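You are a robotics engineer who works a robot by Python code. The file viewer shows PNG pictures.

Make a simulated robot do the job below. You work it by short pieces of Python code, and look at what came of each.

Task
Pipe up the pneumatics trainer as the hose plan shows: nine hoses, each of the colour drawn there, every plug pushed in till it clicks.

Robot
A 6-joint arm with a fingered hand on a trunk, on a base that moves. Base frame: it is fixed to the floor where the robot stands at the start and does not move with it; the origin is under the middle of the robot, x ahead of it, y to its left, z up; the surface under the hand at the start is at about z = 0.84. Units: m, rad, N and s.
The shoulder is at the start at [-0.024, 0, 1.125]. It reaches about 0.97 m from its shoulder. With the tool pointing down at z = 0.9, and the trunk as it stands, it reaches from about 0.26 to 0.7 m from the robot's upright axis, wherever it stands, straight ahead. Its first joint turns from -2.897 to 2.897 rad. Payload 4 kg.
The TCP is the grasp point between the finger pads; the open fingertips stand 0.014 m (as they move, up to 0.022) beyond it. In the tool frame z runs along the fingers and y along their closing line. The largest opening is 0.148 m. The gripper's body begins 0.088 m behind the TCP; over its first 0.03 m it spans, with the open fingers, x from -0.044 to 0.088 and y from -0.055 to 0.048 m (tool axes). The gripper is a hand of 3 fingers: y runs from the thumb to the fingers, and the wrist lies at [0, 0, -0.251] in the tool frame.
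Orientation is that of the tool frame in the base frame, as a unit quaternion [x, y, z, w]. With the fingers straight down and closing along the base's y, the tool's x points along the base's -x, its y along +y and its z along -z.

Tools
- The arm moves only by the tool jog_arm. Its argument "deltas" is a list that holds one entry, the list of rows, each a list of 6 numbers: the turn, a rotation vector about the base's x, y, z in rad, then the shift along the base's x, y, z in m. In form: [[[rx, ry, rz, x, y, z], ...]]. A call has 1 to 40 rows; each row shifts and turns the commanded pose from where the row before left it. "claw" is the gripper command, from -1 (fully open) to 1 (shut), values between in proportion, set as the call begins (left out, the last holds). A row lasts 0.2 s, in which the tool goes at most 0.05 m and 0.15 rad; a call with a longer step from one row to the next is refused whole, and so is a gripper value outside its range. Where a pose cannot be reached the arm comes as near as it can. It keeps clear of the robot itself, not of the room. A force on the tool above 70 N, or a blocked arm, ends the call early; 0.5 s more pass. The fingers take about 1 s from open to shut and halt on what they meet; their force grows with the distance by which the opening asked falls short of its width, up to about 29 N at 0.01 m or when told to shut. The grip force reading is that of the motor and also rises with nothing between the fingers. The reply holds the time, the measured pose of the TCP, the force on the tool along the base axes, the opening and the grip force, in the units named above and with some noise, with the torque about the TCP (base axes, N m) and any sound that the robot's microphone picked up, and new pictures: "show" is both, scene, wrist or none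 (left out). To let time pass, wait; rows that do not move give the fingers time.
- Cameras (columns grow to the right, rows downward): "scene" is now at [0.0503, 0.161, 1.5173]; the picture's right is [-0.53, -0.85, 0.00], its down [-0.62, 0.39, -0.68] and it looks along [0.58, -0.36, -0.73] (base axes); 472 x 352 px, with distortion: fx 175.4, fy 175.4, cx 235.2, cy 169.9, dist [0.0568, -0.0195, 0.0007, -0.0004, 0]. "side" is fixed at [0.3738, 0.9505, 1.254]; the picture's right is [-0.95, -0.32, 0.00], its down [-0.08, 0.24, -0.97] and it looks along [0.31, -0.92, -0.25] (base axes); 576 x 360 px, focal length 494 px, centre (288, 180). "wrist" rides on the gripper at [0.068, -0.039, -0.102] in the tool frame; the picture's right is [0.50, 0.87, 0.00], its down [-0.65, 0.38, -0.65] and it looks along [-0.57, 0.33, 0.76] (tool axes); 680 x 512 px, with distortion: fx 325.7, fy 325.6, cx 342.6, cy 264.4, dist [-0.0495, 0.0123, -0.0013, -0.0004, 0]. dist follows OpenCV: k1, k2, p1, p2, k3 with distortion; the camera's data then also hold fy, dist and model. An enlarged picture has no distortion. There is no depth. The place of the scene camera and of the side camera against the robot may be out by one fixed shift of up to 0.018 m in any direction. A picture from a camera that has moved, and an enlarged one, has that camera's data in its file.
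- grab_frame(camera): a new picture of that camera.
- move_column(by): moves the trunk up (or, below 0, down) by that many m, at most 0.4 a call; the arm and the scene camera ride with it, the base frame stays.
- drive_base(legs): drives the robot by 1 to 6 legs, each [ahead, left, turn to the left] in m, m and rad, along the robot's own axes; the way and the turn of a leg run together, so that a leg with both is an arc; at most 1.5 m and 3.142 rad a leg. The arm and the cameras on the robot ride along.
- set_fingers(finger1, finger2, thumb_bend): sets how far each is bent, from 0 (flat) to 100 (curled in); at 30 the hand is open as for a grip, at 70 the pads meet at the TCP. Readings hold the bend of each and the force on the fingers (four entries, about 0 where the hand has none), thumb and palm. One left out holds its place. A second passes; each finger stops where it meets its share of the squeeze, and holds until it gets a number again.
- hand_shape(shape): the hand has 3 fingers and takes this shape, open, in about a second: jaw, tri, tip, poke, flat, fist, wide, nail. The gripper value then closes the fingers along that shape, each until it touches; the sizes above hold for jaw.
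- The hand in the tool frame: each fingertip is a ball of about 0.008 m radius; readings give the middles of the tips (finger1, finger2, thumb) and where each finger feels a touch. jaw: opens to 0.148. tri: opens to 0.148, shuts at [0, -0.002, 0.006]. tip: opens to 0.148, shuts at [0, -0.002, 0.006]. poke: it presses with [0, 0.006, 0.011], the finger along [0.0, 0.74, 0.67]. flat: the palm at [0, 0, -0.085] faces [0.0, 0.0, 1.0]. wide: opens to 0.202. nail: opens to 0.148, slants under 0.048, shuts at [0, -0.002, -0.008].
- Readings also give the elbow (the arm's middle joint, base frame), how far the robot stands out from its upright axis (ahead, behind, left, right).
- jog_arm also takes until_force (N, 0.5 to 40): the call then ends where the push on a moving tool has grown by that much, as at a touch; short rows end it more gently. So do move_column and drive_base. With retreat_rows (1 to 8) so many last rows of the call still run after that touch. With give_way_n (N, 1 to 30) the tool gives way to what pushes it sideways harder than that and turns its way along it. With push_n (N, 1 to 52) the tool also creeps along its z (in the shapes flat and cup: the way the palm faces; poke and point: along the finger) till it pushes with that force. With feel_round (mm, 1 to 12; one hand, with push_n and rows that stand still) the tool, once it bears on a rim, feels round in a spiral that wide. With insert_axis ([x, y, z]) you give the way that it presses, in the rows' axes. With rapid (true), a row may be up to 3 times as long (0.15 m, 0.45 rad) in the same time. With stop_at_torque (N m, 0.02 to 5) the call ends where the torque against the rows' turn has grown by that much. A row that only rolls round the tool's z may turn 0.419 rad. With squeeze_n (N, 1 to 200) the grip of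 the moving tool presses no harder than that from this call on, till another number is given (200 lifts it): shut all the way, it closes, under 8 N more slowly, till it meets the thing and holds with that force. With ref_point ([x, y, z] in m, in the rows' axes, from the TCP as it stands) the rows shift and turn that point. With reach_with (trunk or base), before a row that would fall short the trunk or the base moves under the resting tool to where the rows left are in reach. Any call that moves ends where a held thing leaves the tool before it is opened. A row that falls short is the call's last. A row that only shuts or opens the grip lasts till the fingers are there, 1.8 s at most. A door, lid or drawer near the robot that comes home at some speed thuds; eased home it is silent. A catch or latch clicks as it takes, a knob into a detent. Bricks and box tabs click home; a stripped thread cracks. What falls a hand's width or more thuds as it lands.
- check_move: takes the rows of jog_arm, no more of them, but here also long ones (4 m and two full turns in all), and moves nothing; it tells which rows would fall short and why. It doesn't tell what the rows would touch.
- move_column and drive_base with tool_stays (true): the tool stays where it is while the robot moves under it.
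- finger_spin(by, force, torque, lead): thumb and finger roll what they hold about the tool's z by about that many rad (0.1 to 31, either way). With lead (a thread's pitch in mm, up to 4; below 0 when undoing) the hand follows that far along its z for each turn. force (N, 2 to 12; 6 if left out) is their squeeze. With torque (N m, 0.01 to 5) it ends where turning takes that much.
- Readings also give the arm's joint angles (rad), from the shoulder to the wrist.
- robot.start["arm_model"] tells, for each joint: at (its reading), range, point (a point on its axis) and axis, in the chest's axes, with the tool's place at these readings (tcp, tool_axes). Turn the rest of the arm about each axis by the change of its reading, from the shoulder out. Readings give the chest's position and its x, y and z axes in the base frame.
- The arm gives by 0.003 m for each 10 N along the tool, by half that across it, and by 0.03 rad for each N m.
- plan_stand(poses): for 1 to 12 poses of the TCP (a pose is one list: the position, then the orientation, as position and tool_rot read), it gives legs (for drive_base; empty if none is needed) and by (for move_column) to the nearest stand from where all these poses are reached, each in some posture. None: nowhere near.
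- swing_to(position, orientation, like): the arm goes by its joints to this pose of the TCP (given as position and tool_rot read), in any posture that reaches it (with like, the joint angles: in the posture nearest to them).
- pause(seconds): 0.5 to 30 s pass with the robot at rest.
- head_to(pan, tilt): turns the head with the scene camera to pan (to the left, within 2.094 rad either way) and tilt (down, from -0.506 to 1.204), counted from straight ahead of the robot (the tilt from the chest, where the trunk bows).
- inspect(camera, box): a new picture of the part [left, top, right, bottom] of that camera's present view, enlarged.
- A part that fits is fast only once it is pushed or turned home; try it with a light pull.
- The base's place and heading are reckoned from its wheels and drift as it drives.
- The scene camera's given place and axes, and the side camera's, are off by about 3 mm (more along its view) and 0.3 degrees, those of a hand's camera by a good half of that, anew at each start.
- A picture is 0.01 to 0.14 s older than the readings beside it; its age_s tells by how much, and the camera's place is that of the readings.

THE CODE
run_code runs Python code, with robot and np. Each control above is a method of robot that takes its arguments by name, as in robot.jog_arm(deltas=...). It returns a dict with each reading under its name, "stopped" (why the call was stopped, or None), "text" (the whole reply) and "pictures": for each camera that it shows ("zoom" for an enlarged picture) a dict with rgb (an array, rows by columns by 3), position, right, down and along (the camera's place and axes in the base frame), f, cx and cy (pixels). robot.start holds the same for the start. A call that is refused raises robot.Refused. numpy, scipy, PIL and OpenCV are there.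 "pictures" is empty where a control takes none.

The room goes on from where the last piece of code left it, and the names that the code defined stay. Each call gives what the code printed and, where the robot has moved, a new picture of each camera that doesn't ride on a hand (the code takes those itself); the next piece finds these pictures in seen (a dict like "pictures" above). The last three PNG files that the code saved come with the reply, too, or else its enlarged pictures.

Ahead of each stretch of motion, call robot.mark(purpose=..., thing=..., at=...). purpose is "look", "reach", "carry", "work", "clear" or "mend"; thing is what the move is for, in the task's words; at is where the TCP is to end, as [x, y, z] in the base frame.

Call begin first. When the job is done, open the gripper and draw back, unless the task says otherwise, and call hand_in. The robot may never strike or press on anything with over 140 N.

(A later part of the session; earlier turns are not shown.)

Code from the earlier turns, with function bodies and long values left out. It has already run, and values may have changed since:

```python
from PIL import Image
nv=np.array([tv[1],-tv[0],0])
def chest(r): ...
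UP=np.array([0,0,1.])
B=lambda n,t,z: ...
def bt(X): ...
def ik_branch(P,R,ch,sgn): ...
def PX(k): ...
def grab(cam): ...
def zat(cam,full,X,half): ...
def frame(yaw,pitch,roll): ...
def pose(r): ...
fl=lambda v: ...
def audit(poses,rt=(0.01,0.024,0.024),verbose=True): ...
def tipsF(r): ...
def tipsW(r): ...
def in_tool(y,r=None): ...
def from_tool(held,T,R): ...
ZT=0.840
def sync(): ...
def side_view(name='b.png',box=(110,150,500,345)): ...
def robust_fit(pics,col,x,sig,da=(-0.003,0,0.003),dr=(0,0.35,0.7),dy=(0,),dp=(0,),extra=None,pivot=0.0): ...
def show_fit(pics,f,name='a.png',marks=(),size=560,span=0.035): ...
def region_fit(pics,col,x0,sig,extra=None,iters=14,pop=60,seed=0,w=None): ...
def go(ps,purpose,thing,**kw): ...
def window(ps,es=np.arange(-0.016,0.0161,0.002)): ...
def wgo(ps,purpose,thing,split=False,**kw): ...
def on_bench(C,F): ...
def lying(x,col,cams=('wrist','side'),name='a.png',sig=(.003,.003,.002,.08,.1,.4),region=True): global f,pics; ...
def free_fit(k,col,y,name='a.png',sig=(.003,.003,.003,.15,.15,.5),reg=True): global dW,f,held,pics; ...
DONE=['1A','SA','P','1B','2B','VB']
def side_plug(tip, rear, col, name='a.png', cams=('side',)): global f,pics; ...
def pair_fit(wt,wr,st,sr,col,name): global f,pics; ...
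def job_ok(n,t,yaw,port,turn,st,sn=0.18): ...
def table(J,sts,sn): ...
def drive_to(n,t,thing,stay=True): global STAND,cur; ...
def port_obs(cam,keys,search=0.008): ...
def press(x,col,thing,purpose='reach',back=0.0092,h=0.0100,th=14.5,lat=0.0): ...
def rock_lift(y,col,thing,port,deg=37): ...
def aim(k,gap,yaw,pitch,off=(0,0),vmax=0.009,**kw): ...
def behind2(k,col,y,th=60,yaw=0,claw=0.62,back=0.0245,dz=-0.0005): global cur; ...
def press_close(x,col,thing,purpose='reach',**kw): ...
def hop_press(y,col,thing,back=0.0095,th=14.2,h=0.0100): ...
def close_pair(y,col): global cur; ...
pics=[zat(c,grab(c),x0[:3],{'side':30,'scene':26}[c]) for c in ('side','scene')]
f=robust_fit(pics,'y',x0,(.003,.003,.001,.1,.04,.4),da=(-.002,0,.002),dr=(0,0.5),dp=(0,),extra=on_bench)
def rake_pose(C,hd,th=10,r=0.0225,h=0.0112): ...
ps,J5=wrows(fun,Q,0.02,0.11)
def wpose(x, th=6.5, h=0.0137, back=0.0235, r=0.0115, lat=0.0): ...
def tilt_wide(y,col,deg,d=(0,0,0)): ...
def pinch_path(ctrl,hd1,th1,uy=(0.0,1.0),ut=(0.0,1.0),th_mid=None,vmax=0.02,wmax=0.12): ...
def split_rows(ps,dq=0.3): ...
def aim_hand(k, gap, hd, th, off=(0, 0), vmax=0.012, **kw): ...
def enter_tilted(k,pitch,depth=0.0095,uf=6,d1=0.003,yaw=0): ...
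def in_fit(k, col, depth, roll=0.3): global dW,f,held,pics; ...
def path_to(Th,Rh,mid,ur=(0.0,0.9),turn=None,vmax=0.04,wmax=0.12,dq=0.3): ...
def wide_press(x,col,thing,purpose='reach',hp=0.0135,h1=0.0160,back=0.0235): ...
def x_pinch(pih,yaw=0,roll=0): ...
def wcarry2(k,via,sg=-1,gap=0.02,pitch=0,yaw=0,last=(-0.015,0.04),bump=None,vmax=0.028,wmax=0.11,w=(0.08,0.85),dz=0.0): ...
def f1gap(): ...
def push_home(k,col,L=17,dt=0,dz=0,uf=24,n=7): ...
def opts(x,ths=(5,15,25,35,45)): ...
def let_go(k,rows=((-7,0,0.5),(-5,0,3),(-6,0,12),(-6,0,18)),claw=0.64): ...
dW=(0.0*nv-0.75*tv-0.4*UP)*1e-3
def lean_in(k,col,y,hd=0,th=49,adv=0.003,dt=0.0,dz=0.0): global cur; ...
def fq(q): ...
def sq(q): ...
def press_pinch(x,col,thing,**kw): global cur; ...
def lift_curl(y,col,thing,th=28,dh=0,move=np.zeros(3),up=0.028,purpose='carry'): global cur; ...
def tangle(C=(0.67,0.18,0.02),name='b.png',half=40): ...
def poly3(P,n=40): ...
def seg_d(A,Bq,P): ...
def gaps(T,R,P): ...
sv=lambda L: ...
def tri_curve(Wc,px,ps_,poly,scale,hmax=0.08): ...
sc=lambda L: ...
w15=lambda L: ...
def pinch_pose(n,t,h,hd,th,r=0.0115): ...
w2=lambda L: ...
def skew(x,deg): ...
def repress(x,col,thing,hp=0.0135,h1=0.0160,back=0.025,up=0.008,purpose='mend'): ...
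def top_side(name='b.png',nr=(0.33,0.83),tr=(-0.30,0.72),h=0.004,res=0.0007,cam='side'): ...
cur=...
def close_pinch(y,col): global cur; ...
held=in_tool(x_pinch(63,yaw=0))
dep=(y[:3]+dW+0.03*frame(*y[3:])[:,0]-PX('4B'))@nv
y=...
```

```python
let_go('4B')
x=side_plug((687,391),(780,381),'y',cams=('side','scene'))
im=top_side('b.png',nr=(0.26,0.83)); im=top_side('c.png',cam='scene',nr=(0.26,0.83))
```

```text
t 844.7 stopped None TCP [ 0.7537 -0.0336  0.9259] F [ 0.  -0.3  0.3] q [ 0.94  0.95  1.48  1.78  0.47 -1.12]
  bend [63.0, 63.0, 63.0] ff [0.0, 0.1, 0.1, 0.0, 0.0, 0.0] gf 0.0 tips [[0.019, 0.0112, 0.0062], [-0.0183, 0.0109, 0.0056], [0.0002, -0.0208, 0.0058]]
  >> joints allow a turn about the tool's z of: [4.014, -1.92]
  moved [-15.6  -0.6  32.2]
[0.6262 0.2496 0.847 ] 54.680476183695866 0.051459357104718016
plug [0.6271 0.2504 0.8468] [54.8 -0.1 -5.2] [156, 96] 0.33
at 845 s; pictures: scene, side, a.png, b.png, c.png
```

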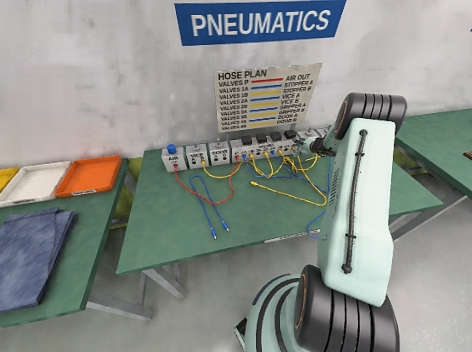

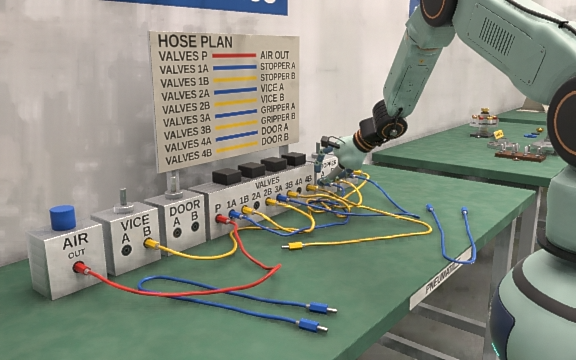

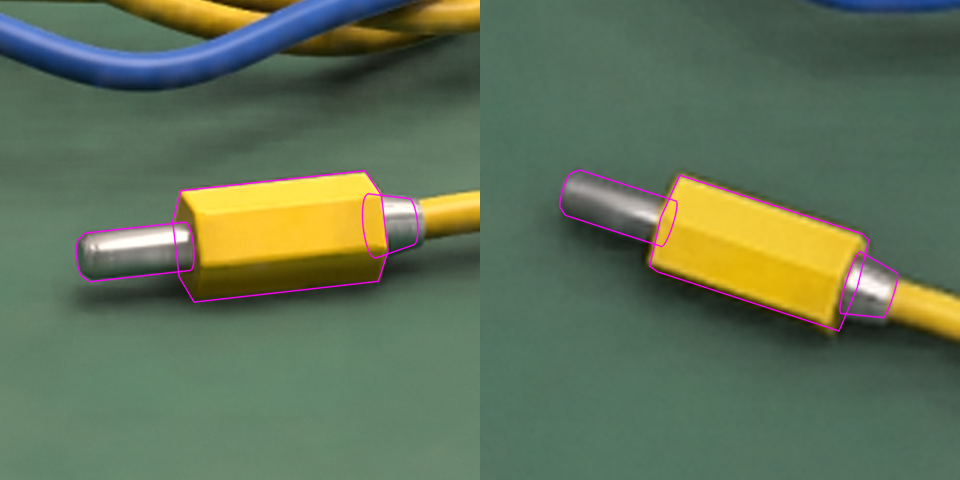

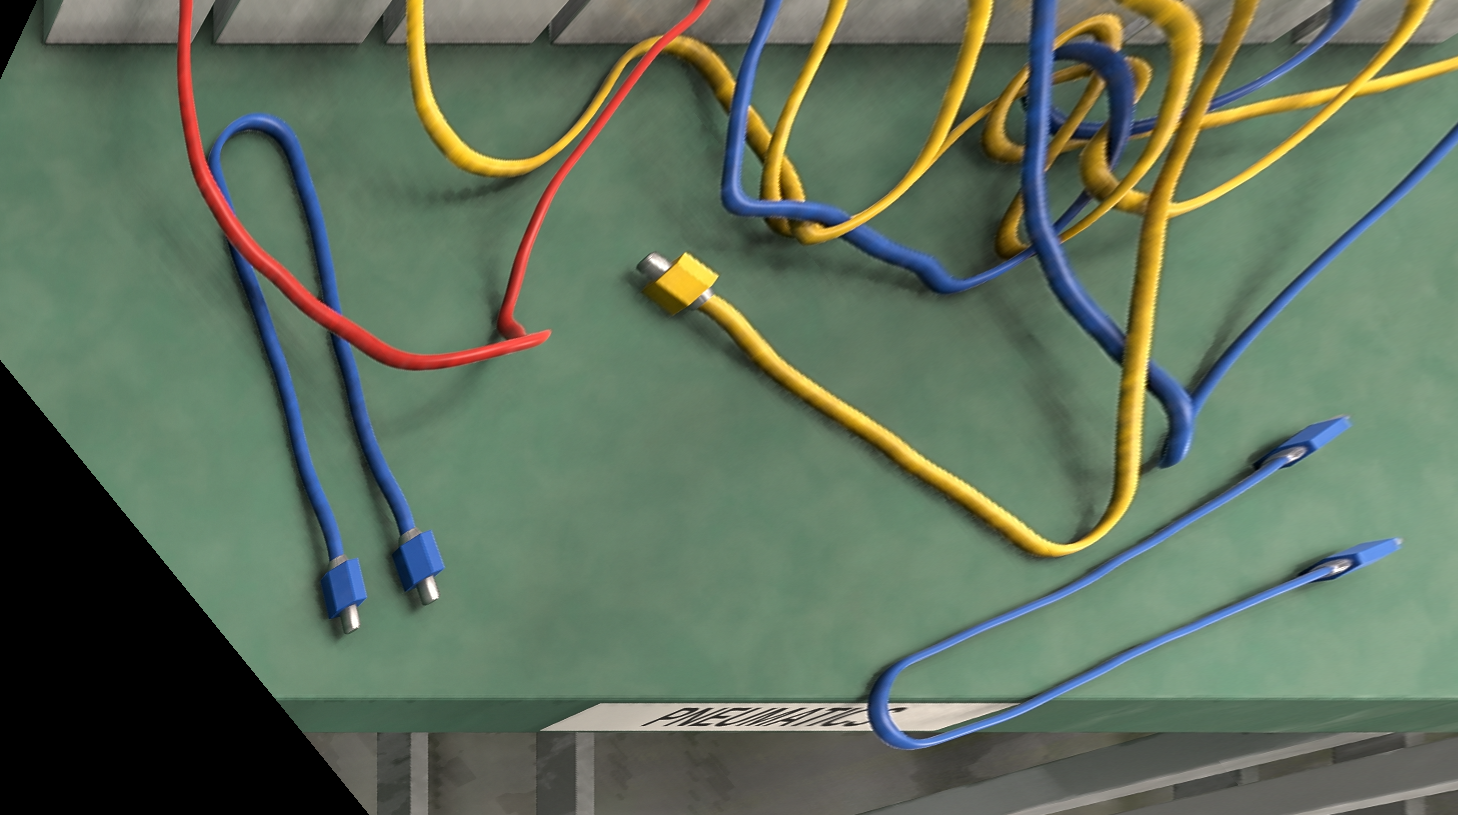

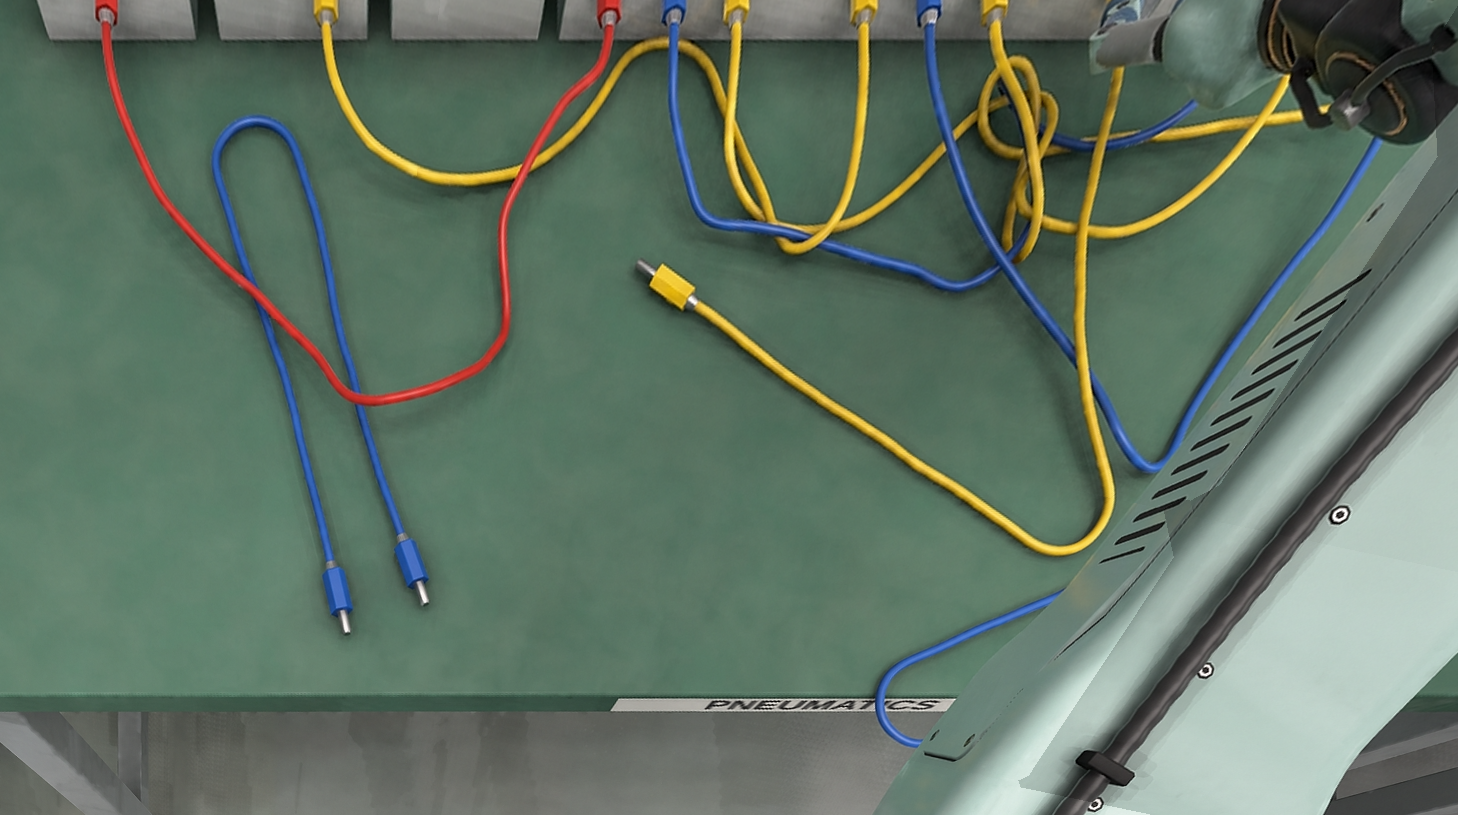

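```python
def hover(x,col,thing,mids,cams=('wrist','side'),h=0.032,vmax=0.04,turn=None,shape=True):
    global cur
    Th,Rh=wpose(x,th=5,h=0.0137+h); ps=path_to(Th,Rh,[B(*m) for m in mids]+[Th+0.035*UP],vmax=vmax,turn=turn); au=audit(ps,(0.042,0.019,0.019))
    if au['lim']<0.03 or au['table']<0.015 or au['box']<0.012: print('NOT RUN'); return x
    robot.mark(purpose='reach',thing=thing,at=fl(Th))
    if shape: cur=robot.set_fingers(finger1=52,finger2=64,thumb_bend=64); sync()
    if go(ps,'reach',thing):
        print(tipsF(cur).round(1).tolist()); x=lying(x,col,cams=cams,sig=(.003,.003,.0005,.05,.02,.2))
    return x
print(f1gap())
x=hover(x,'y','yellow hose plug for DOOR B',[(0.71,-0.02,0.98),(0.64,0.17,0.98)])
```

```text
[np.float64(18.4), np.float64(19.4)]
audit {'n': 13.0, 'err': 0.0, 'lim': 0.821, 'j5': 0.477, 'dq': 0.212, 'box': 0.022, 'table': 0.034} q_end [ 0.49  0.73  1.74  0.2   0.58 -0.21]
t 848.9 stopped None TCP [0.6176 0.2369 0.8919] F [ 0.3 -0.4 -0.4] q [ 0.49  0.73  1.73  0.21  0.59 -0.21]
  bend [52.0, 64.0, 64.0] ff [0.0, 0.0, 0.0, 0.1, 0.0, 0.1] gf 0.0 tips [[0.0352, 0.0217, 0.0054], [-0.0168, 0.0108, 0.0059], [0.0003, -0.0188, 0.0061]]
  >> joints allow a turn about the tool's z of: [3.142, -2.793]
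  miss mm [ 1.1  1.5 -0.3] mrad [ 3.5  6.6 -8.6]
[[41.3, -1.2, 5.4], [-9.1, -17.8, 5.9], [-9.1, 16.4, 6.1]]
plug [0.6271 0.2499 0.8467] [53.9 -0.4  0.9] [164, 154] 0.27
[[25.4, -1.7, 43.9], [-24.7, -18.8, 38.9], [-25.0, 15.4, 38.9]] [50.6 45.7 45.6]
at 849 s; pictures: scene, side, a.png
```

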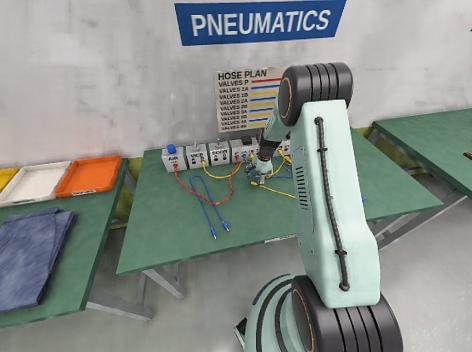

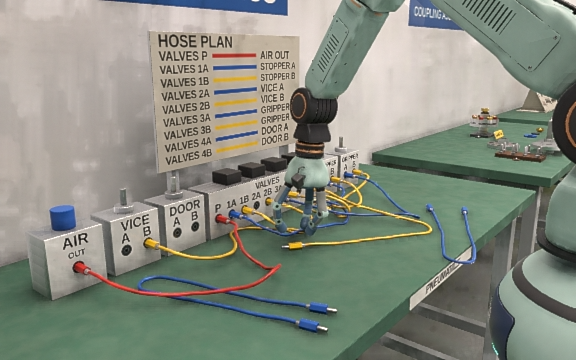

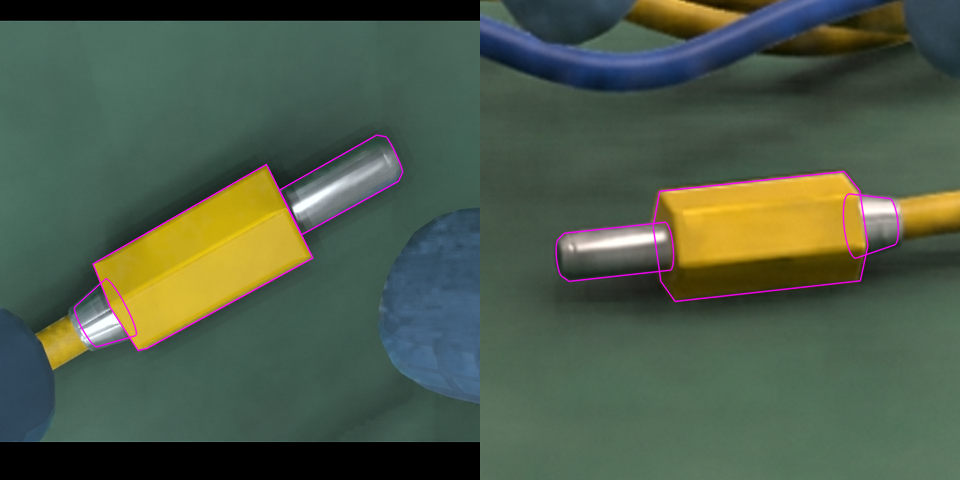

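```python
def pick(x,col,thing,back=0.0235,**kw):
    y=wide_press(x,col,thing,back=back,**kw); F=frame(y[3],y[4],0); tp=np.array([F.T@(t-y[:3])*1e3 for t in tipsW(cur)]); m=tp[1:].mean(0); w=tipsF(cur); lat=m[1]-w[1:,1].mean()
    if not(y[4]<-0.17 and -31<m[0]<-24.5 and abs(lat)<3.2 and -3.0<m[2]<-0.5): print('CHECK',m,lat); return y,False
    y,sep=close_pinch(y,col); return y,True
y,ok=pick(x,'y','yellow hose plug for DOOR B'); print(ok)
```

```text
tilt 2.3 [[23.5, -0.4, 16.0], [-26.9, -16.9, 13.5], [-26.9, 17.3, 13.3]]
audit {'n': 6.0, 'err': 0.0, 'lim': 0.838, 'j5': 0.549, 'dq': 0.03, 'box': 0.143, 'table': 0.002} q_end [ 0.47  0.8   1.71  0.13  0.55 -0.12]
t 850.5 stopped None TCP [0.6159 0.2359 0.8604] F [1.3 0.8 3.8] q [ 0.48  0.8   1.72  0.14  0.54 -0.14]
  bend [52.0, 64.0, 64.0] ff [4.4, 0.0, 0.0, 0.1, 0.1, 0.0] gf 2.1 tips [[0.0363, 0.0215, 0.0061], [-0.0168, 0.0108, 0.0059], [0.0003, -0.0188, 0.0061]]
  >> touch: [[0.036, 0.0203, 0.0147], -, -]
  >> joints allow a turn about the tool's z of: [3.142, -2.793]
  miss mm [0.  0.1 0.7] mrad [ 8.1 -5.2  4.6]
  touch f1 [41.3  0.4 14.7] h 8.2
plug [0.6282 0.2514 0.8498] [ 55.8 -12.   -3.5] [120] 0.2
[[22.5, -0.4, 7.0], [-29.2, -16.2, 4.8], [-28.2, 18.0, 4.5]] [16.8 14.5 14.2]
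pitched [[20.6, -0.4, 11.6], [-29.6, -16.2, -1.5], [-28.5, 18.0, -1.5]]
t 851.8 stopped None TCP [0.616  0.2358 0.8605] F [ 0.2 -0.2  5.7] q [ 0.47  0.8   1.71  0.14  0.55 -0.13]
  bend [52.0, 67.0, 70.0] ff [4.2, 0.0, 0.1, 0.1, 0.0, 0.0] gf 2.2 tips [[0.0363, 0.0215, 0.0061], [-0.0095, 0.0064, 0.0064], [0.0003, -0.0105, 0.0069]]
  >> mean force: [0.4, 0.49, 4.75]
  >> touch: [[0.0356, 0.0211, 0.015], -, -]
[[42.2, -0.5, 6.1], [-5.0, -10.3, 6.4], [-5.0, 9.2, 6.9]] sep 19.5
plug [0.6278 0.2504 0.85  ] [ 54.5 -13.8  -1. ] [121] 0.25
tips [[20.5, -0.1, 12.7], [-24.8, -9.5, -0.9], [-24.5, 10.0, -1.3]] pitch in hand 73.6 yaw 0.5
True
at 852 s; pictures: scene, side, a.png, b.png
```

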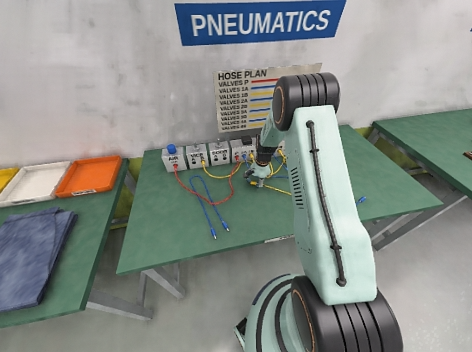

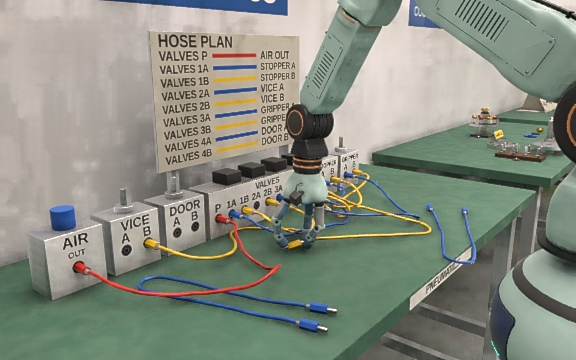

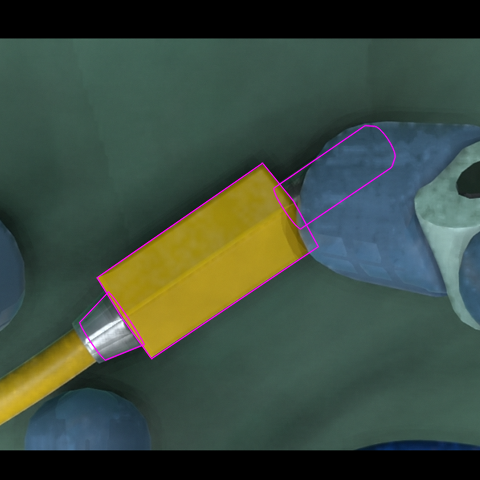

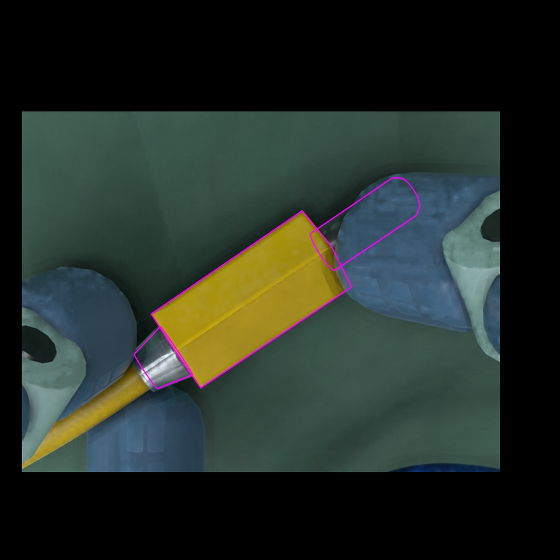

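```python
y=lift_curl(y,'y','yellow hose plug to DOOR B',th=22,dh=4,up=0.034)
ch=chest(cur)
for k in ('DB','DA','VA','2A','4A'):
    for hd in (-8,0,8):
        print(k,hd,[ik_branch(*pinch_pose(n_,bt(PX(k))[1],h_,hd,th),ch,1)[3:].round(2).tolist() for n_,h_,th in ((0.745,0.033,33),(0.745,0.033,39),(0.76,0.045,39),(0.76,0.045,48))])
```

```text
audit {'n': 6.0, 'err': 0.0, 'lim': 0.736, 'j5': 0.515, 'dq': 0.204, 'box': 0.145, 'table': 0.009} q_end [ 0.63  0.72  1.83  0.82  0.58 -0.95]
t 853.4 stopped None TCP [0.613  0.2343 0.8947] F [-0.1 -0.3 -0.6] q [ 0.63  0.72  1.84  0.82  0.57 -0.96]
  bend [52.0, 67.0, 70.0] ff [0.1, 0.0, 0.0, 0.0, 0.0, 0.0] gf 0.1 tips [[0.0353, 0.0196, 0.0058], [-0.0095, 0.0064, 0.0064], [0.0003, -0.0105, 0.0069]]
  >> joints allow a turn about the tool's z of: [3.84, -1.92]
  miss mm [-1.2  1.3 -2.2] mrad [-8.9  2.7  6.7]
t 854.6 stopped None TCP [0.613  0.2343 0.8944] F [ 0.1 -0.1 -0.7] q [ 0.63  0.72  1.84  0.82  0.57 -0.96]
  bend [56.0, 67.0, 70.0] ff [1.4, 0.0, 0.0, 0.1, 0.0, 0.0] gf 0.7 tips [[0.0289, 0.0166, 0.008], [-0.0095, 0.0064, 0.0064], [0.0003, -0.0105, 0.0069]]
  >> mean force: [0.45, -0.05, -0.35]
  >> touch: [[0.0274, 0.0173, 0.0171], -, -]
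[[33.3, 0.1, 8.0], [-5.0, -10.3, 6.4], [-5.0, 9.2, 6.9]]
plug [0.6258 0.2528 0.8848] [57.9 -4.5 -7.8] [109] 0.25
tips [[10.1, 1.8, 16.1], [-24.9, -9.2, 0.8], [-25.0, 10.3, 0.3]] pitch in hand 64.0 yaw -1.0
DB -8 [[-1.55, 0.17, 2.88], [-2.25, 0.27, -2.69], [-2.09, 0.23, -2.86], [-2.52, 0.45, -2.41]]
DB 0 [[-1.92, 0.08, 3.11], [-2.72, 0.23, -2.37], [-2.61, 0.18, -2.48], [-2.86, 0.44, -2.22]]
DB 8 [[2.57, 0.04, -1.53], [3.03, 0.22, -1.99], [2.98, 0.17, -1.94], [3.08, 0.44, -2.04]]
DA -8 [[-1.37, 0.22, 2.77], [-2.0, 0.29, -2.87], [-1.84, 0.27, -3.05], [-2.33, 0.46, -2.53]]
DA 0 [[-1.54, 0.13, 2.79], [-2.41, 0.23, -2.61], [-2.25, 0.19, -2.78], [-2.67, 0.43, -2.34]]
DA 8 [[-2.06, 0.03, -3.11], [-2.95, 0.2, -2.22], [-2.91, 0.15, -2.27], [-3.03, 0.42, -2.14]]
VA -8 [[-1.02, 0.38, 2.56], [-1.46, 0.39, 3.01], [-1.34, 0.39, 2.87], [-1.85, 0.5, -2.89]]
VA 0 [[-1.06, 0.28, 2.46], [-1.68, 0.29, 3.09], [-1.51, 0.28, 2.91], [-2.15, 0.42, -2.72]]
VA 8 [[-1.02, 0.18, 2.29], [-2.0, 0.2, -3.01], [-1.76, 0.18, 3.02], [-2.5, 0.37, -2.51]]
2A -8 [[2.07, 0.05, -1.03], [2.91, 0.21, -1.87], [2.85, 0.16, -1.81], [3.03, 0.43, -1.99]]
2A 0 [[1.66, 0.14, -0.77], [2.43, 0.25, -1.54], [2.28, 0.21, -1.38], [2.7, 0.45, -1.81]]
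2A 8 [[1.48, 0.24, -0.73], [2.06, 0.31, -1.32], [1.91, 0.29, -1.16], [2.38, 0.48, -1.64]]
4A -8 [[1.04, 0.25, -0.21], [1.77, 0.25, -0.95], [1.57, 0.24, -0.74], [2.32, 0.38, -1.49]]
4A 0 [[1.05, 0.35, -0.37], [1.55, 0.35, -0.87], [1.42, 0.35, -0.72], [2.01, 0.46, -1.32]]
4A 8 [[1.02, 0.46, -0.47], [1.39, 0.46, -0.84], [1.29, 0.46, -0.72], [1.75, 0.54, -1.19]]
at 855 s; pictures: scene, side, a.png
```

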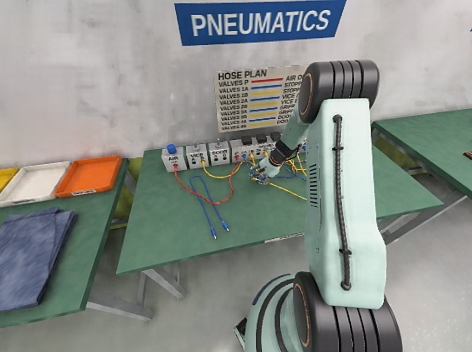

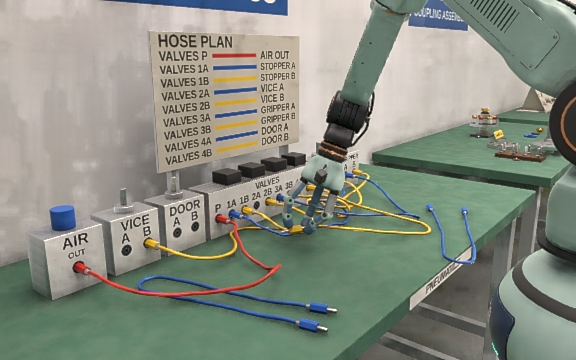

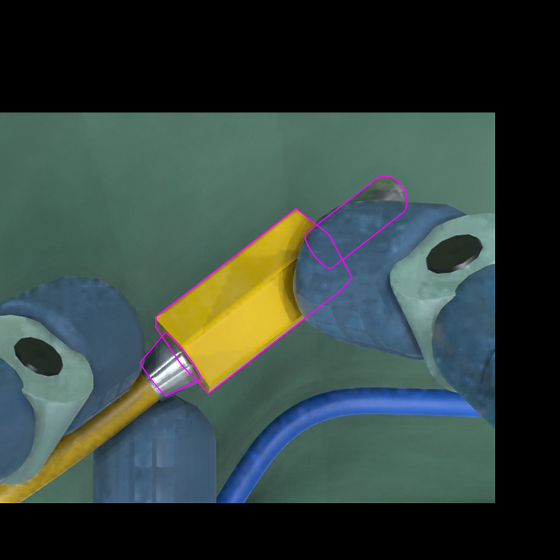

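```python
held=in_tool(x_pinch(63,yaw=-1))
ps=wcarry2('DB',[(0.63,0.31,0.935),(0.66,0.385,0.945)],sg=-1,pitch=13,yaw=4,gap=0.024,dz=0.012,last=(-0.025,0.025),vmax=0.016,wmax=0.085)
print(J5.round(2)); print(window(ps,np.arange(-0.044,0.0441,0.004)))
```

```text
q [ 0.63  0.72  1.84  0.81  0.57 -0.95] -> [ 0.22  0.79  1.85  0.05 -0.27  1.04] margin [0.58 3.  ] rows 21 clear [0.038 0.033]
   [0.625 0.257 0.891] [58. -5. -0.] 0.16
   [0.632 0.292 0.913] [56. -7. -3.] 0.154
   [0.649 0.327 0.926] [46. -9. -6.] 0.136
   [0.67  0.351 0.928] [33. -7. -8.] 0.114
   [0.689 0.362 0.925] [ 22.   1. -10.] 0.097
   [0.711 0.369 0.917] [12.  9. -6.] 0.077
   [0.741 0.37  0.899] [ 4. 13.  1.] 0.049
   [0.752 0.369 0.89 ] [ 4. 13.  1.] 0.038
[ 0.57  0.57  0.54  0.5   0.45  0.4   0.34  0.3   0.26  0.21  0.14  0.06 -0.03 -0.11 -0.17 -0.21 -0.24 -0.26 -0.27 -0.27 -0.27]
........#####..........
(5, np.float64(-0.003999999999999962))
at 855 s; pictures: scene, side
```

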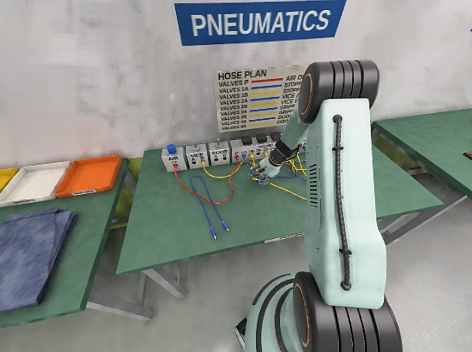

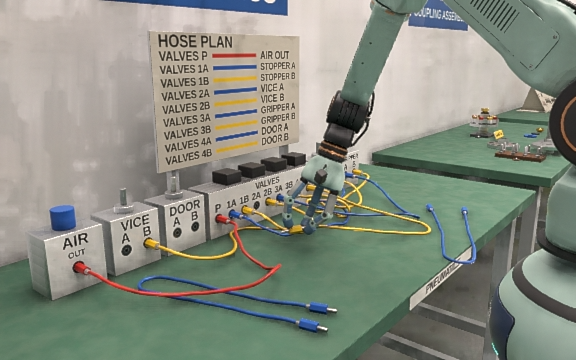

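```python
if wgo(ps,'carry','yellow hose plug to DOOR B'):
    print(tipsF(cur).round(1).tolist())
    Image.fromarray(grab('wrist')['rgb']).save('b.png'); side_view('c.png')
    y=free_fit('DB','y',from_tool(held,*pose(cur))); print(dW*1e3)
```

```text
........#####..........
t 859.1 stopped None TCP [0.7307 0.3684 0.8923] F [1.1 0.6 0.1] q [ 0.22  0.79  1.86  0.06 -0.28  1.04]
  bend [56.0, 67.0, 70.0] ff [2.3, 0.0, 0.0, 0.0, 0.0, 0.1] gf 0.8 tips [[0.0288, 0.0156, 0.0081], [-0.0095, 0.0064, 0.0064], [0.0003, -0.0105, 0.0069]]
  >> touch: [[0.0271, 0.0178, 0.0172], -, -]
  >> joints allow a turn about the tool's z of: [1.92, -4.014]
  miss mm [ 1.   0.3 -0.1] mrad [ 2.2 -8.  -9.1]
[[32.7, 0.9, 8.1], [-5.0, -10.3, 6.4], [-5.0, 9.2, 6.9]]
  wrist reg [0.1 0.5 0.2] [('DA', np.float64(11.04), 72), ('DB', np.float64(10.99), 72)]
   side reg [ 0.  0. -0.] 2
plug [0.7554 0.3696 0.8899] [ 6.1 15.4 56.6] [112, 90] 0.34
tip vs port [-20.8   1.5  12.9]
tips [[10.3, 0.8, 14.5], [-24.9, -9.6, 0.0], [-24.2, 10.0, -0.4]]
[0.236  0.4695 0.203 ]
at 859 s; pictures: scene, side, b.png, c.png, a.png
```

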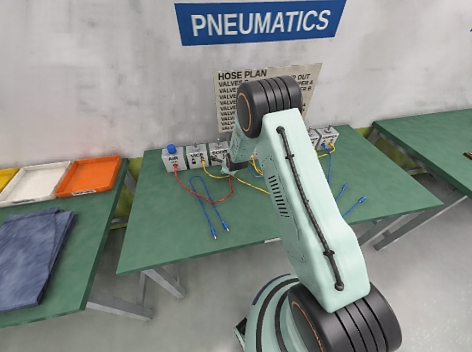

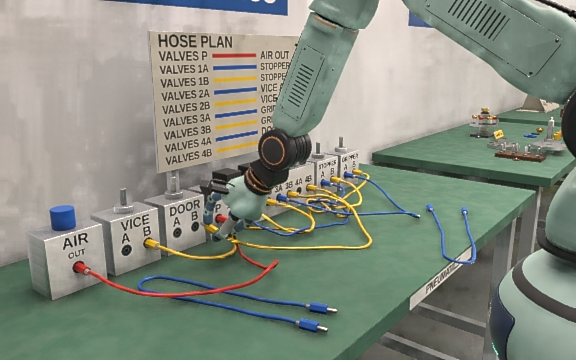

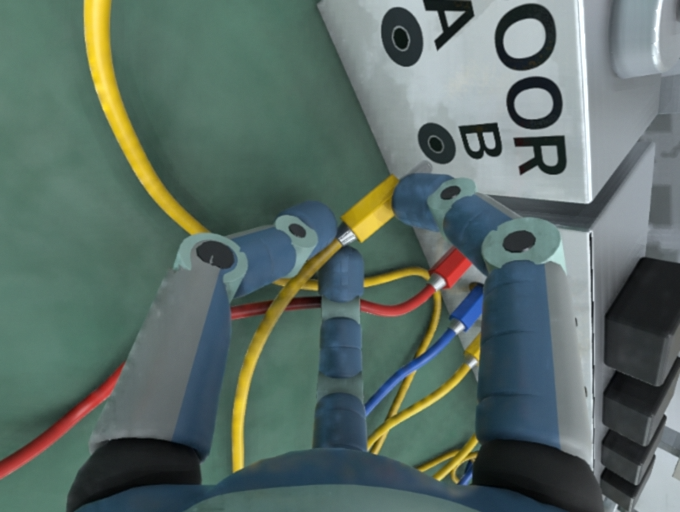

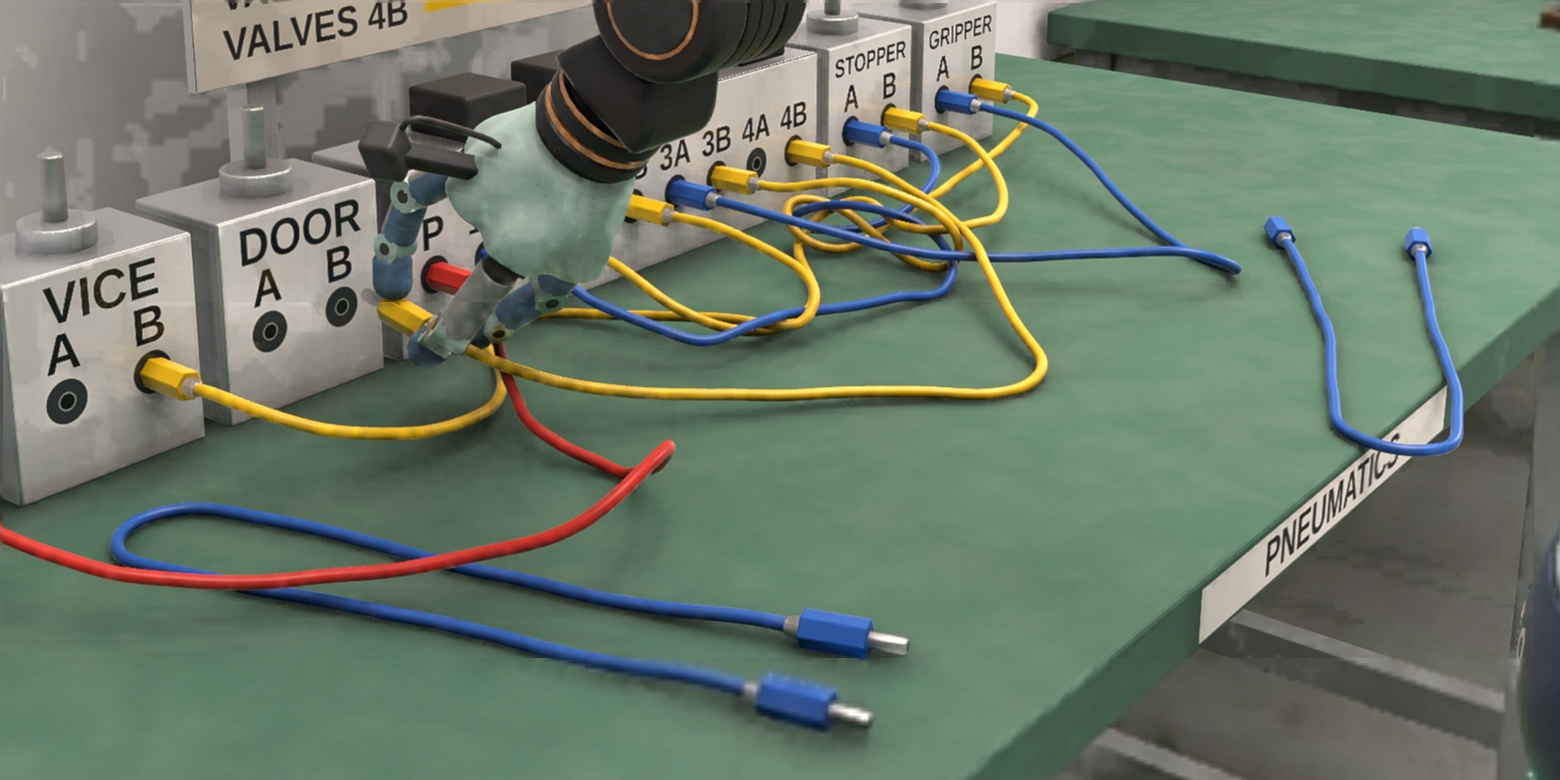

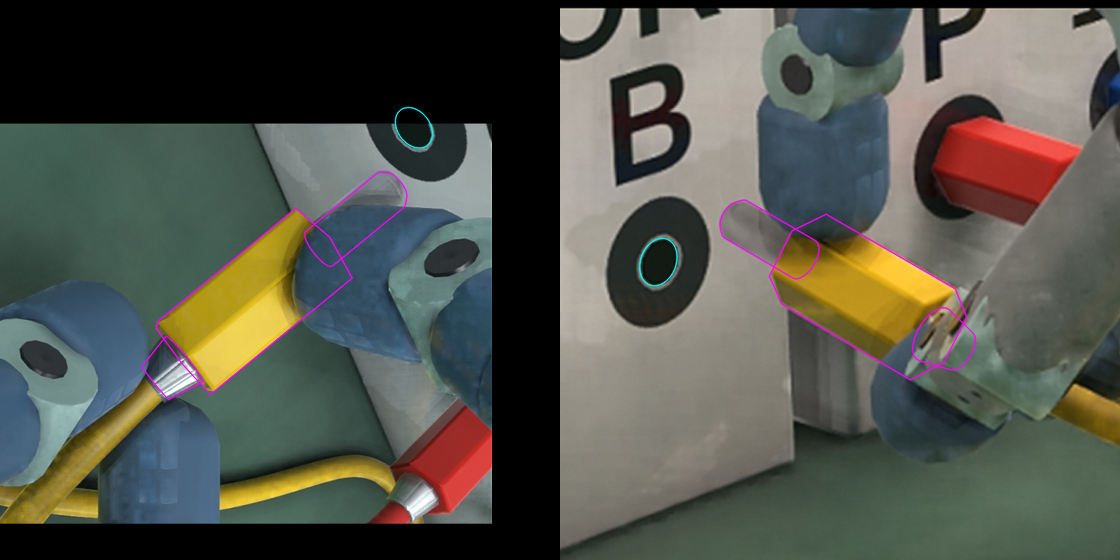

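```python
robot.mark(purpose='carry',thing='yellow hose plug to DOOR B',at=fl(pose(cur)[0]+0.015*nv-0.012*UP))
if aim('DB',0.006,3,13.5,off=(0,-0.0005),box=-0.01):
    y=free_fit('DB','y',from_tool(held,*pose(cur))); print(dW*1e3,f1gap())
```

```text
audit {'n': 4.0, 'err': 0.0, 'lim': 0.729, 'j5': 0.215, 'dq': 0.111, 'box': 0.03, 'table': 0.017} q_end [ 0.2   0.84  1.76  0.34 -0.22  0.82]
t 860.3 stopped None TCP [0.7453 0.37   0.8801] F [-0.8 -0.7 -0.5] q [ 0.21  0.84  1.77  0.3  -0.21  0.85]
  bend [56.0, 67.0, 70.0] ff [2.3, 0.1, 0.0, 0.0, 0.1, 0.0] gf 1.3 tips [[0.0288, 0.0156, 0.0081], [-0.0095, 0.0064, 0.0064], [0.0003, -0.0105, 0.0069]]
  >> touch: [[0.0273, 0.0175, 0.0166], -, -]
  >> joints allow a turn about the tool's z of: [2.269, -3.84]
  miss mm [-0.4  1.4  0.5] mrad [7.1 4.9 1. ]
  wrist reg [ 0.6 -1.2  0.3] [('DA', np.float64(11.1), 72), ('DB', np.float64(11.04), 56)]
   side reg [ 0. -0.  0.] 3
plug [0.7688 0.3708 0.877 ] [ 3.5 13.3 61.2] [107, 71] 0.33
tip vs port [-7.   1.4 -1. ]
tips [[10.6, 0.3, 14.3], [-24.7, -9.9, -0.0], [-23.8, 9.6, -0.6]]
[ 0.0817 -1.3447  0.2629] [np.float64(14.8), np.float64(15.0)]
at 860 s; pictures: scene, side, a.png
```

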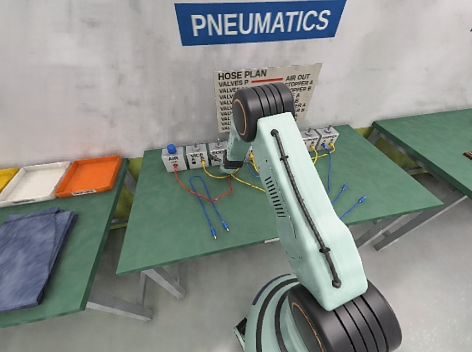

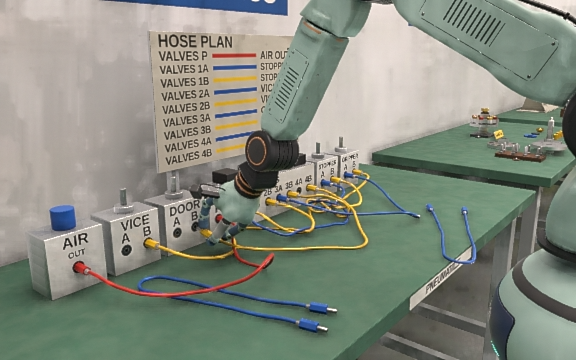

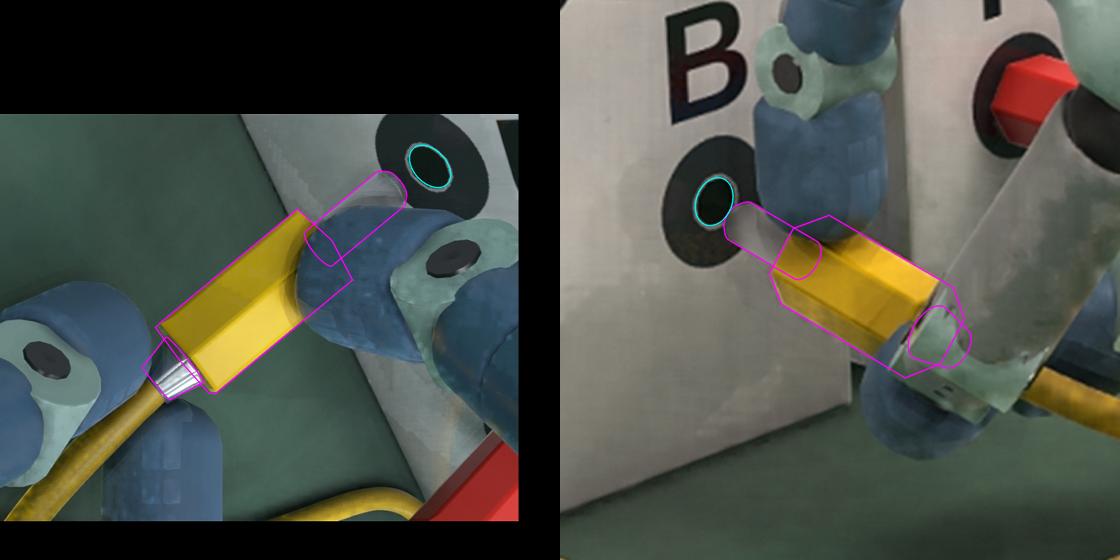

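```python
enter_tilted('DB',13.3,depth=0.0075,uf=6,d1=0.003,yaw=3)
y=in_fit('DB','y',0.006,roll=y[5]%1.047); print(f1gap())
```

```text
audit {'n': 8.0, 'err': 0.0, 'lim': 0.811, 'j5': 0.154, 'dq': 0.035, 'box': 0.014, 'table': 0.02} q_end [ 0.2   0.83  1.71  0.46 -0.15  0.7 ]
side [  0.      -2.712  -12.2495]
t 862.2 stopped None TCP [0.7569 0.3717 0.8933] F [-5.5  0.4  0.2] q [ 0.2   0.83  1.72  0.44 -0.16  0.72]
  bend [59.0, 67.0, 70.0] ff [0.0, 0.1, 0.0, 0.1, 0.0, 0.0] gf 0.1 tips [[0.025, 0.0144, 0.0074], [-0.0095, 0.0064, 0.0064], [0.0003, -0.0105, 0.0069]]
  >> joints allow a turn about the tool's z of: [2.443, -3.665]
  miss mm [-2.1 -1.1  0.6] mrad [-2.1  0.8 -1.2]
[[28.9, 0.0, 7.4], [-5.0, -10.3, 6.4], [-5.0, 9.2, 6.9]]
   side reg [-0. -0.  0.] 2
plug [0.7807 0.3703 0.8844] [ 1.5  2.1 -0. ] [101, 63] 0.29
depth 5.7 tips in plug [[3.7, 1.3, 21.1], [-23.6, -8.9, 0.9], [-23.2, 10.7, 0.6]] tilt [1.5 2.1]
[np.float64(5.7), np.float64(5.9)]
at 862 s; pictures: scene, side, a.png
```

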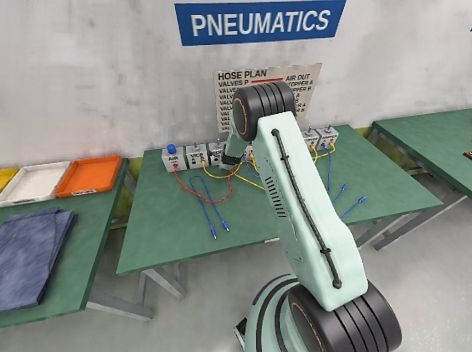

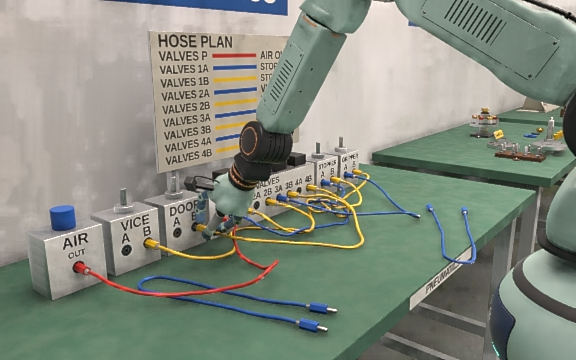

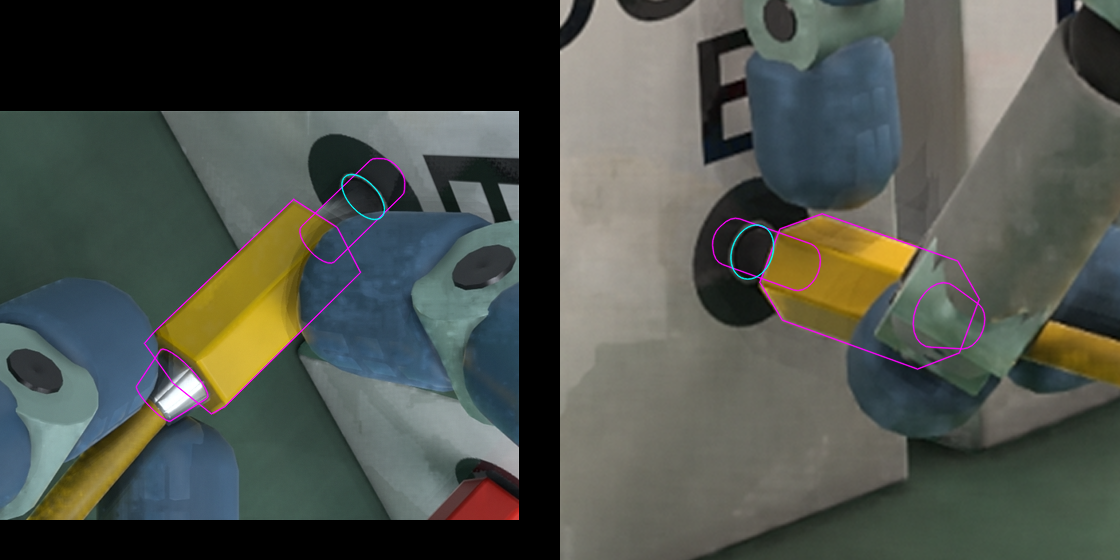

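```python
def finish(k,col,y,hd=0,dt=0.0,dz=0.0008,L=18):
    y=lean_in(k,col,y,hd=hd,th=48,adv=0.004,dz=dz,dt=dt)
    dep=(y[:3]+dW+0.03*frame(*y[3:])[:,0]-PX(k))@nv
    if dep>0.006 and np.abs(np.degrees(y[3:5])).max()<4 and min(f1gap())>12:
        y=push_home(k,col,L=L,dt=0,dz=0.5,uf=22,n=8); print(DONE)
    else: print('NOT PUSHED')
    return y
y=finish('DB','y',y,hd=2,dt=0.0005)
```

```text
audit {'n': 5.0, 'err': 0.0, 'lim': 0.753, 'j5': 0.194, 'dq': 0.098, 'box': 0.016, 'table': 0.034} q_end [ 0.2   0.85  1.81  0.2  -0.43  0.96]
t 864.8 stopped None TCP [0.7606 0.3713 0.8934] F [-2.  -0.6 -0.5] q [ 0.2   0.85  1.81  0.21 -0.43  0.95]
  bend [66.0, 67.0, 70.0] ff [0.0, 0.0, 0.0, 0.0, 0.1, 0.0] gf 0.2 tips [[0.0132, 0.0081, 0.0048], [-0.0095, 0.0064, 0.0064], [0.0003, -0.0105, 0.0069]]
  >> joints allow a turn about the tool's z of: [2.094, -3.84]
  miss mm [ 1.5 -1.5 -0.4] mrad [-5.9  2.1 -4.1]
   side reg [ 0. -0.  0.] 2
plug [0.7861 0.3684 0.8836] [ 1.9  3.3 64.7] [73, 48] 0.44
depth 11.0 tips in plug [[-10.8, 1.2, 18.7], [-23.4, -8.8, 2.4], [-23.0, 10.8, 2.0]] tilt [1.9 3.3]
[np.float64(16.7), np.float64(16.9)] [[15.5, -0.4, 4.8], [-5.0, -10.3, 6.4], [-5.0, 9.2, 6.9]]
t 866.9 stopped None TCP [0.7703 0.3703 0.8939] F [-20.2  -0.   -0.6] q [ 0.2   0.87  1.76  0.22 -0.38  0.93]
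  bend [66.0, 68.0, 69.0] ff [0.0, 6.1, 0.1, 0.1, 9.2, 0.0] gf 7.3 tips [[0.0132, 0.0081, 0.0048], [-0.011, 0.0039, 0.0068], [0.0, -0.0098, 0.0067]]
  >> touch: [-, [-0.0069, 0.0055, 0.0095], [0.0017, -0.0074, 0.0098]]
  >> joints allow a turn about the tool's z of: [2.094, -3.84]
  >> heard: snap
  touch f2 [-3.2 -8.2  9.5] h 45.1
  touch th [-2.2  7.3  9.8] h 45.6
  moved [9.9 2.2 0. ]
[[15.5, -0.4, 4.8], [-7.6, -8.9, 6.8], [-4.9, 8.5, 6.7]] [np.float64(6.5), np.float64(6.7)] SNAP
depth wrist 15.2 side 19.6 tips in plug [[-5.5, 0.5, 17.4], [-19.4, -8.4, -0.9], [-18.1, 9.0, 1.0]] tilt [0.4 0.9]
['1A', 'SA', 'P', '1B', '2B', 'VB', 'SB', '3B', 'GB', '3A', 'GA', 'AIR', '4B', 'DB']
at 867 s; pictures: scene, side, a.png
```

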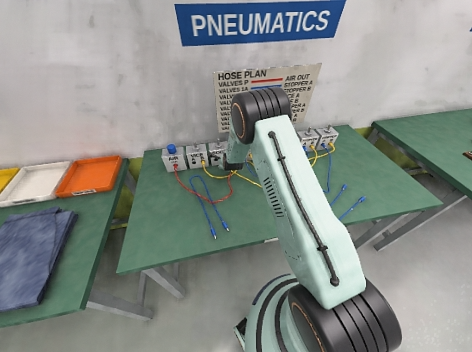

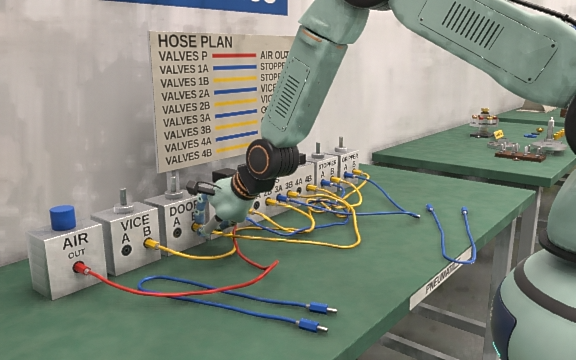

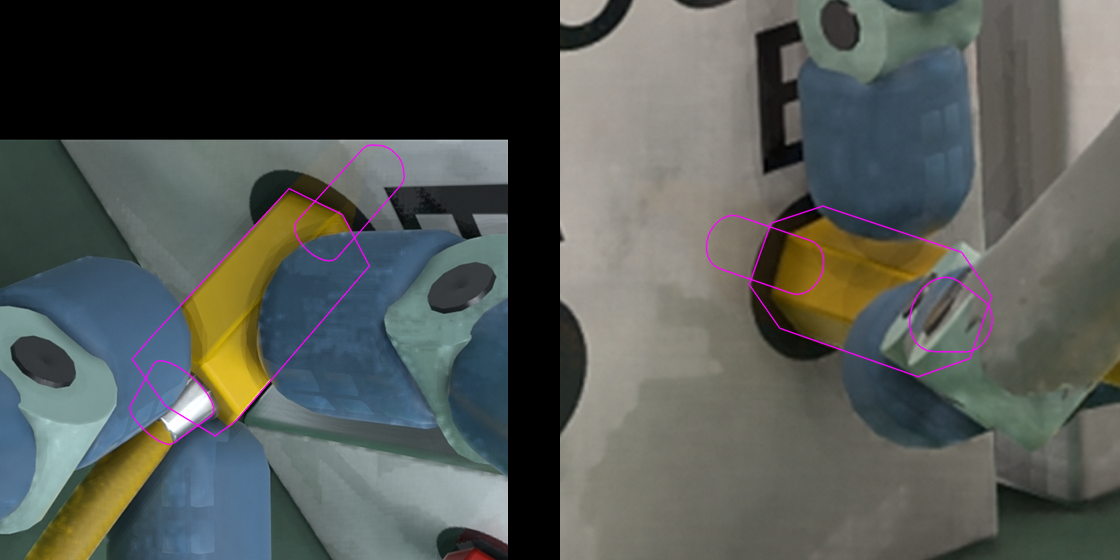

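```python
let_go('DB')
im=top_side('c.png',cam='scene',nr=(0.26,0.83))
xa=np.r_[B(0.518,-0.178,ZT+0.007),np.radians(-58),0,0]; xb=np.r_[B(0.437,-0.215,ZT+0.007),np.radians(-66),0,0]
def far_fit(x,col,cams=('side','scene'),name='a.png',sig=(.008,.008,.0005,.15,.02,.4)):
    global f,pics
    pics=[zat(c,grab(c),x[:3],{'side':30,'scene':26}[c]) for c in cams]
    x,_=region_fit(pics,col,x,np.array(sig),extra=on_bench,iters=12,pop=60)
    f=robust_fit(pics,col,x,(.002,.002,.0007,.08,.03,.3),da=(0,),dr=(0,),dp=(0,),extra=on_bench); show_fit(pics,f,name,size=480); return f['x'].copy()
xa=far_fit(xa,'b'); xb=far_fit(xb,'b',name='b.png')
```

```text
t 868.2 stopped None TCP [0.7556 0.3705 0.9268] F [-1.   1.1 -0.3] q [ 0.2   0.77  1.85  0.23 -0.39  0.92]
  bend [63.0, 63.0, 62.0] ff [0.1, 0.0, 0.1, 0.0, 0.0, 0.0] gf 0.0 tips [[0.0182, 0.0098, 0.0056], [-0.0191, 0.0107, 0.0062], [-0.0005, -0.0227, 0.0061]]
  >> joints allow a turn about the tool's z of: [2.094, -3.84]
  moved [-14.9  -0.9  34. ]
plug [ 0.5136 -0.1791  0.8477] [-56.2  -1.   -5. ] [77, 71] 0.38
plug [ 0.434  -0.2124  0.8474] [-66.9  -1.7   2.9] [63, 60] 0.36
at 868 s; pictures: scene, side, c.png, a.png, b.png
```

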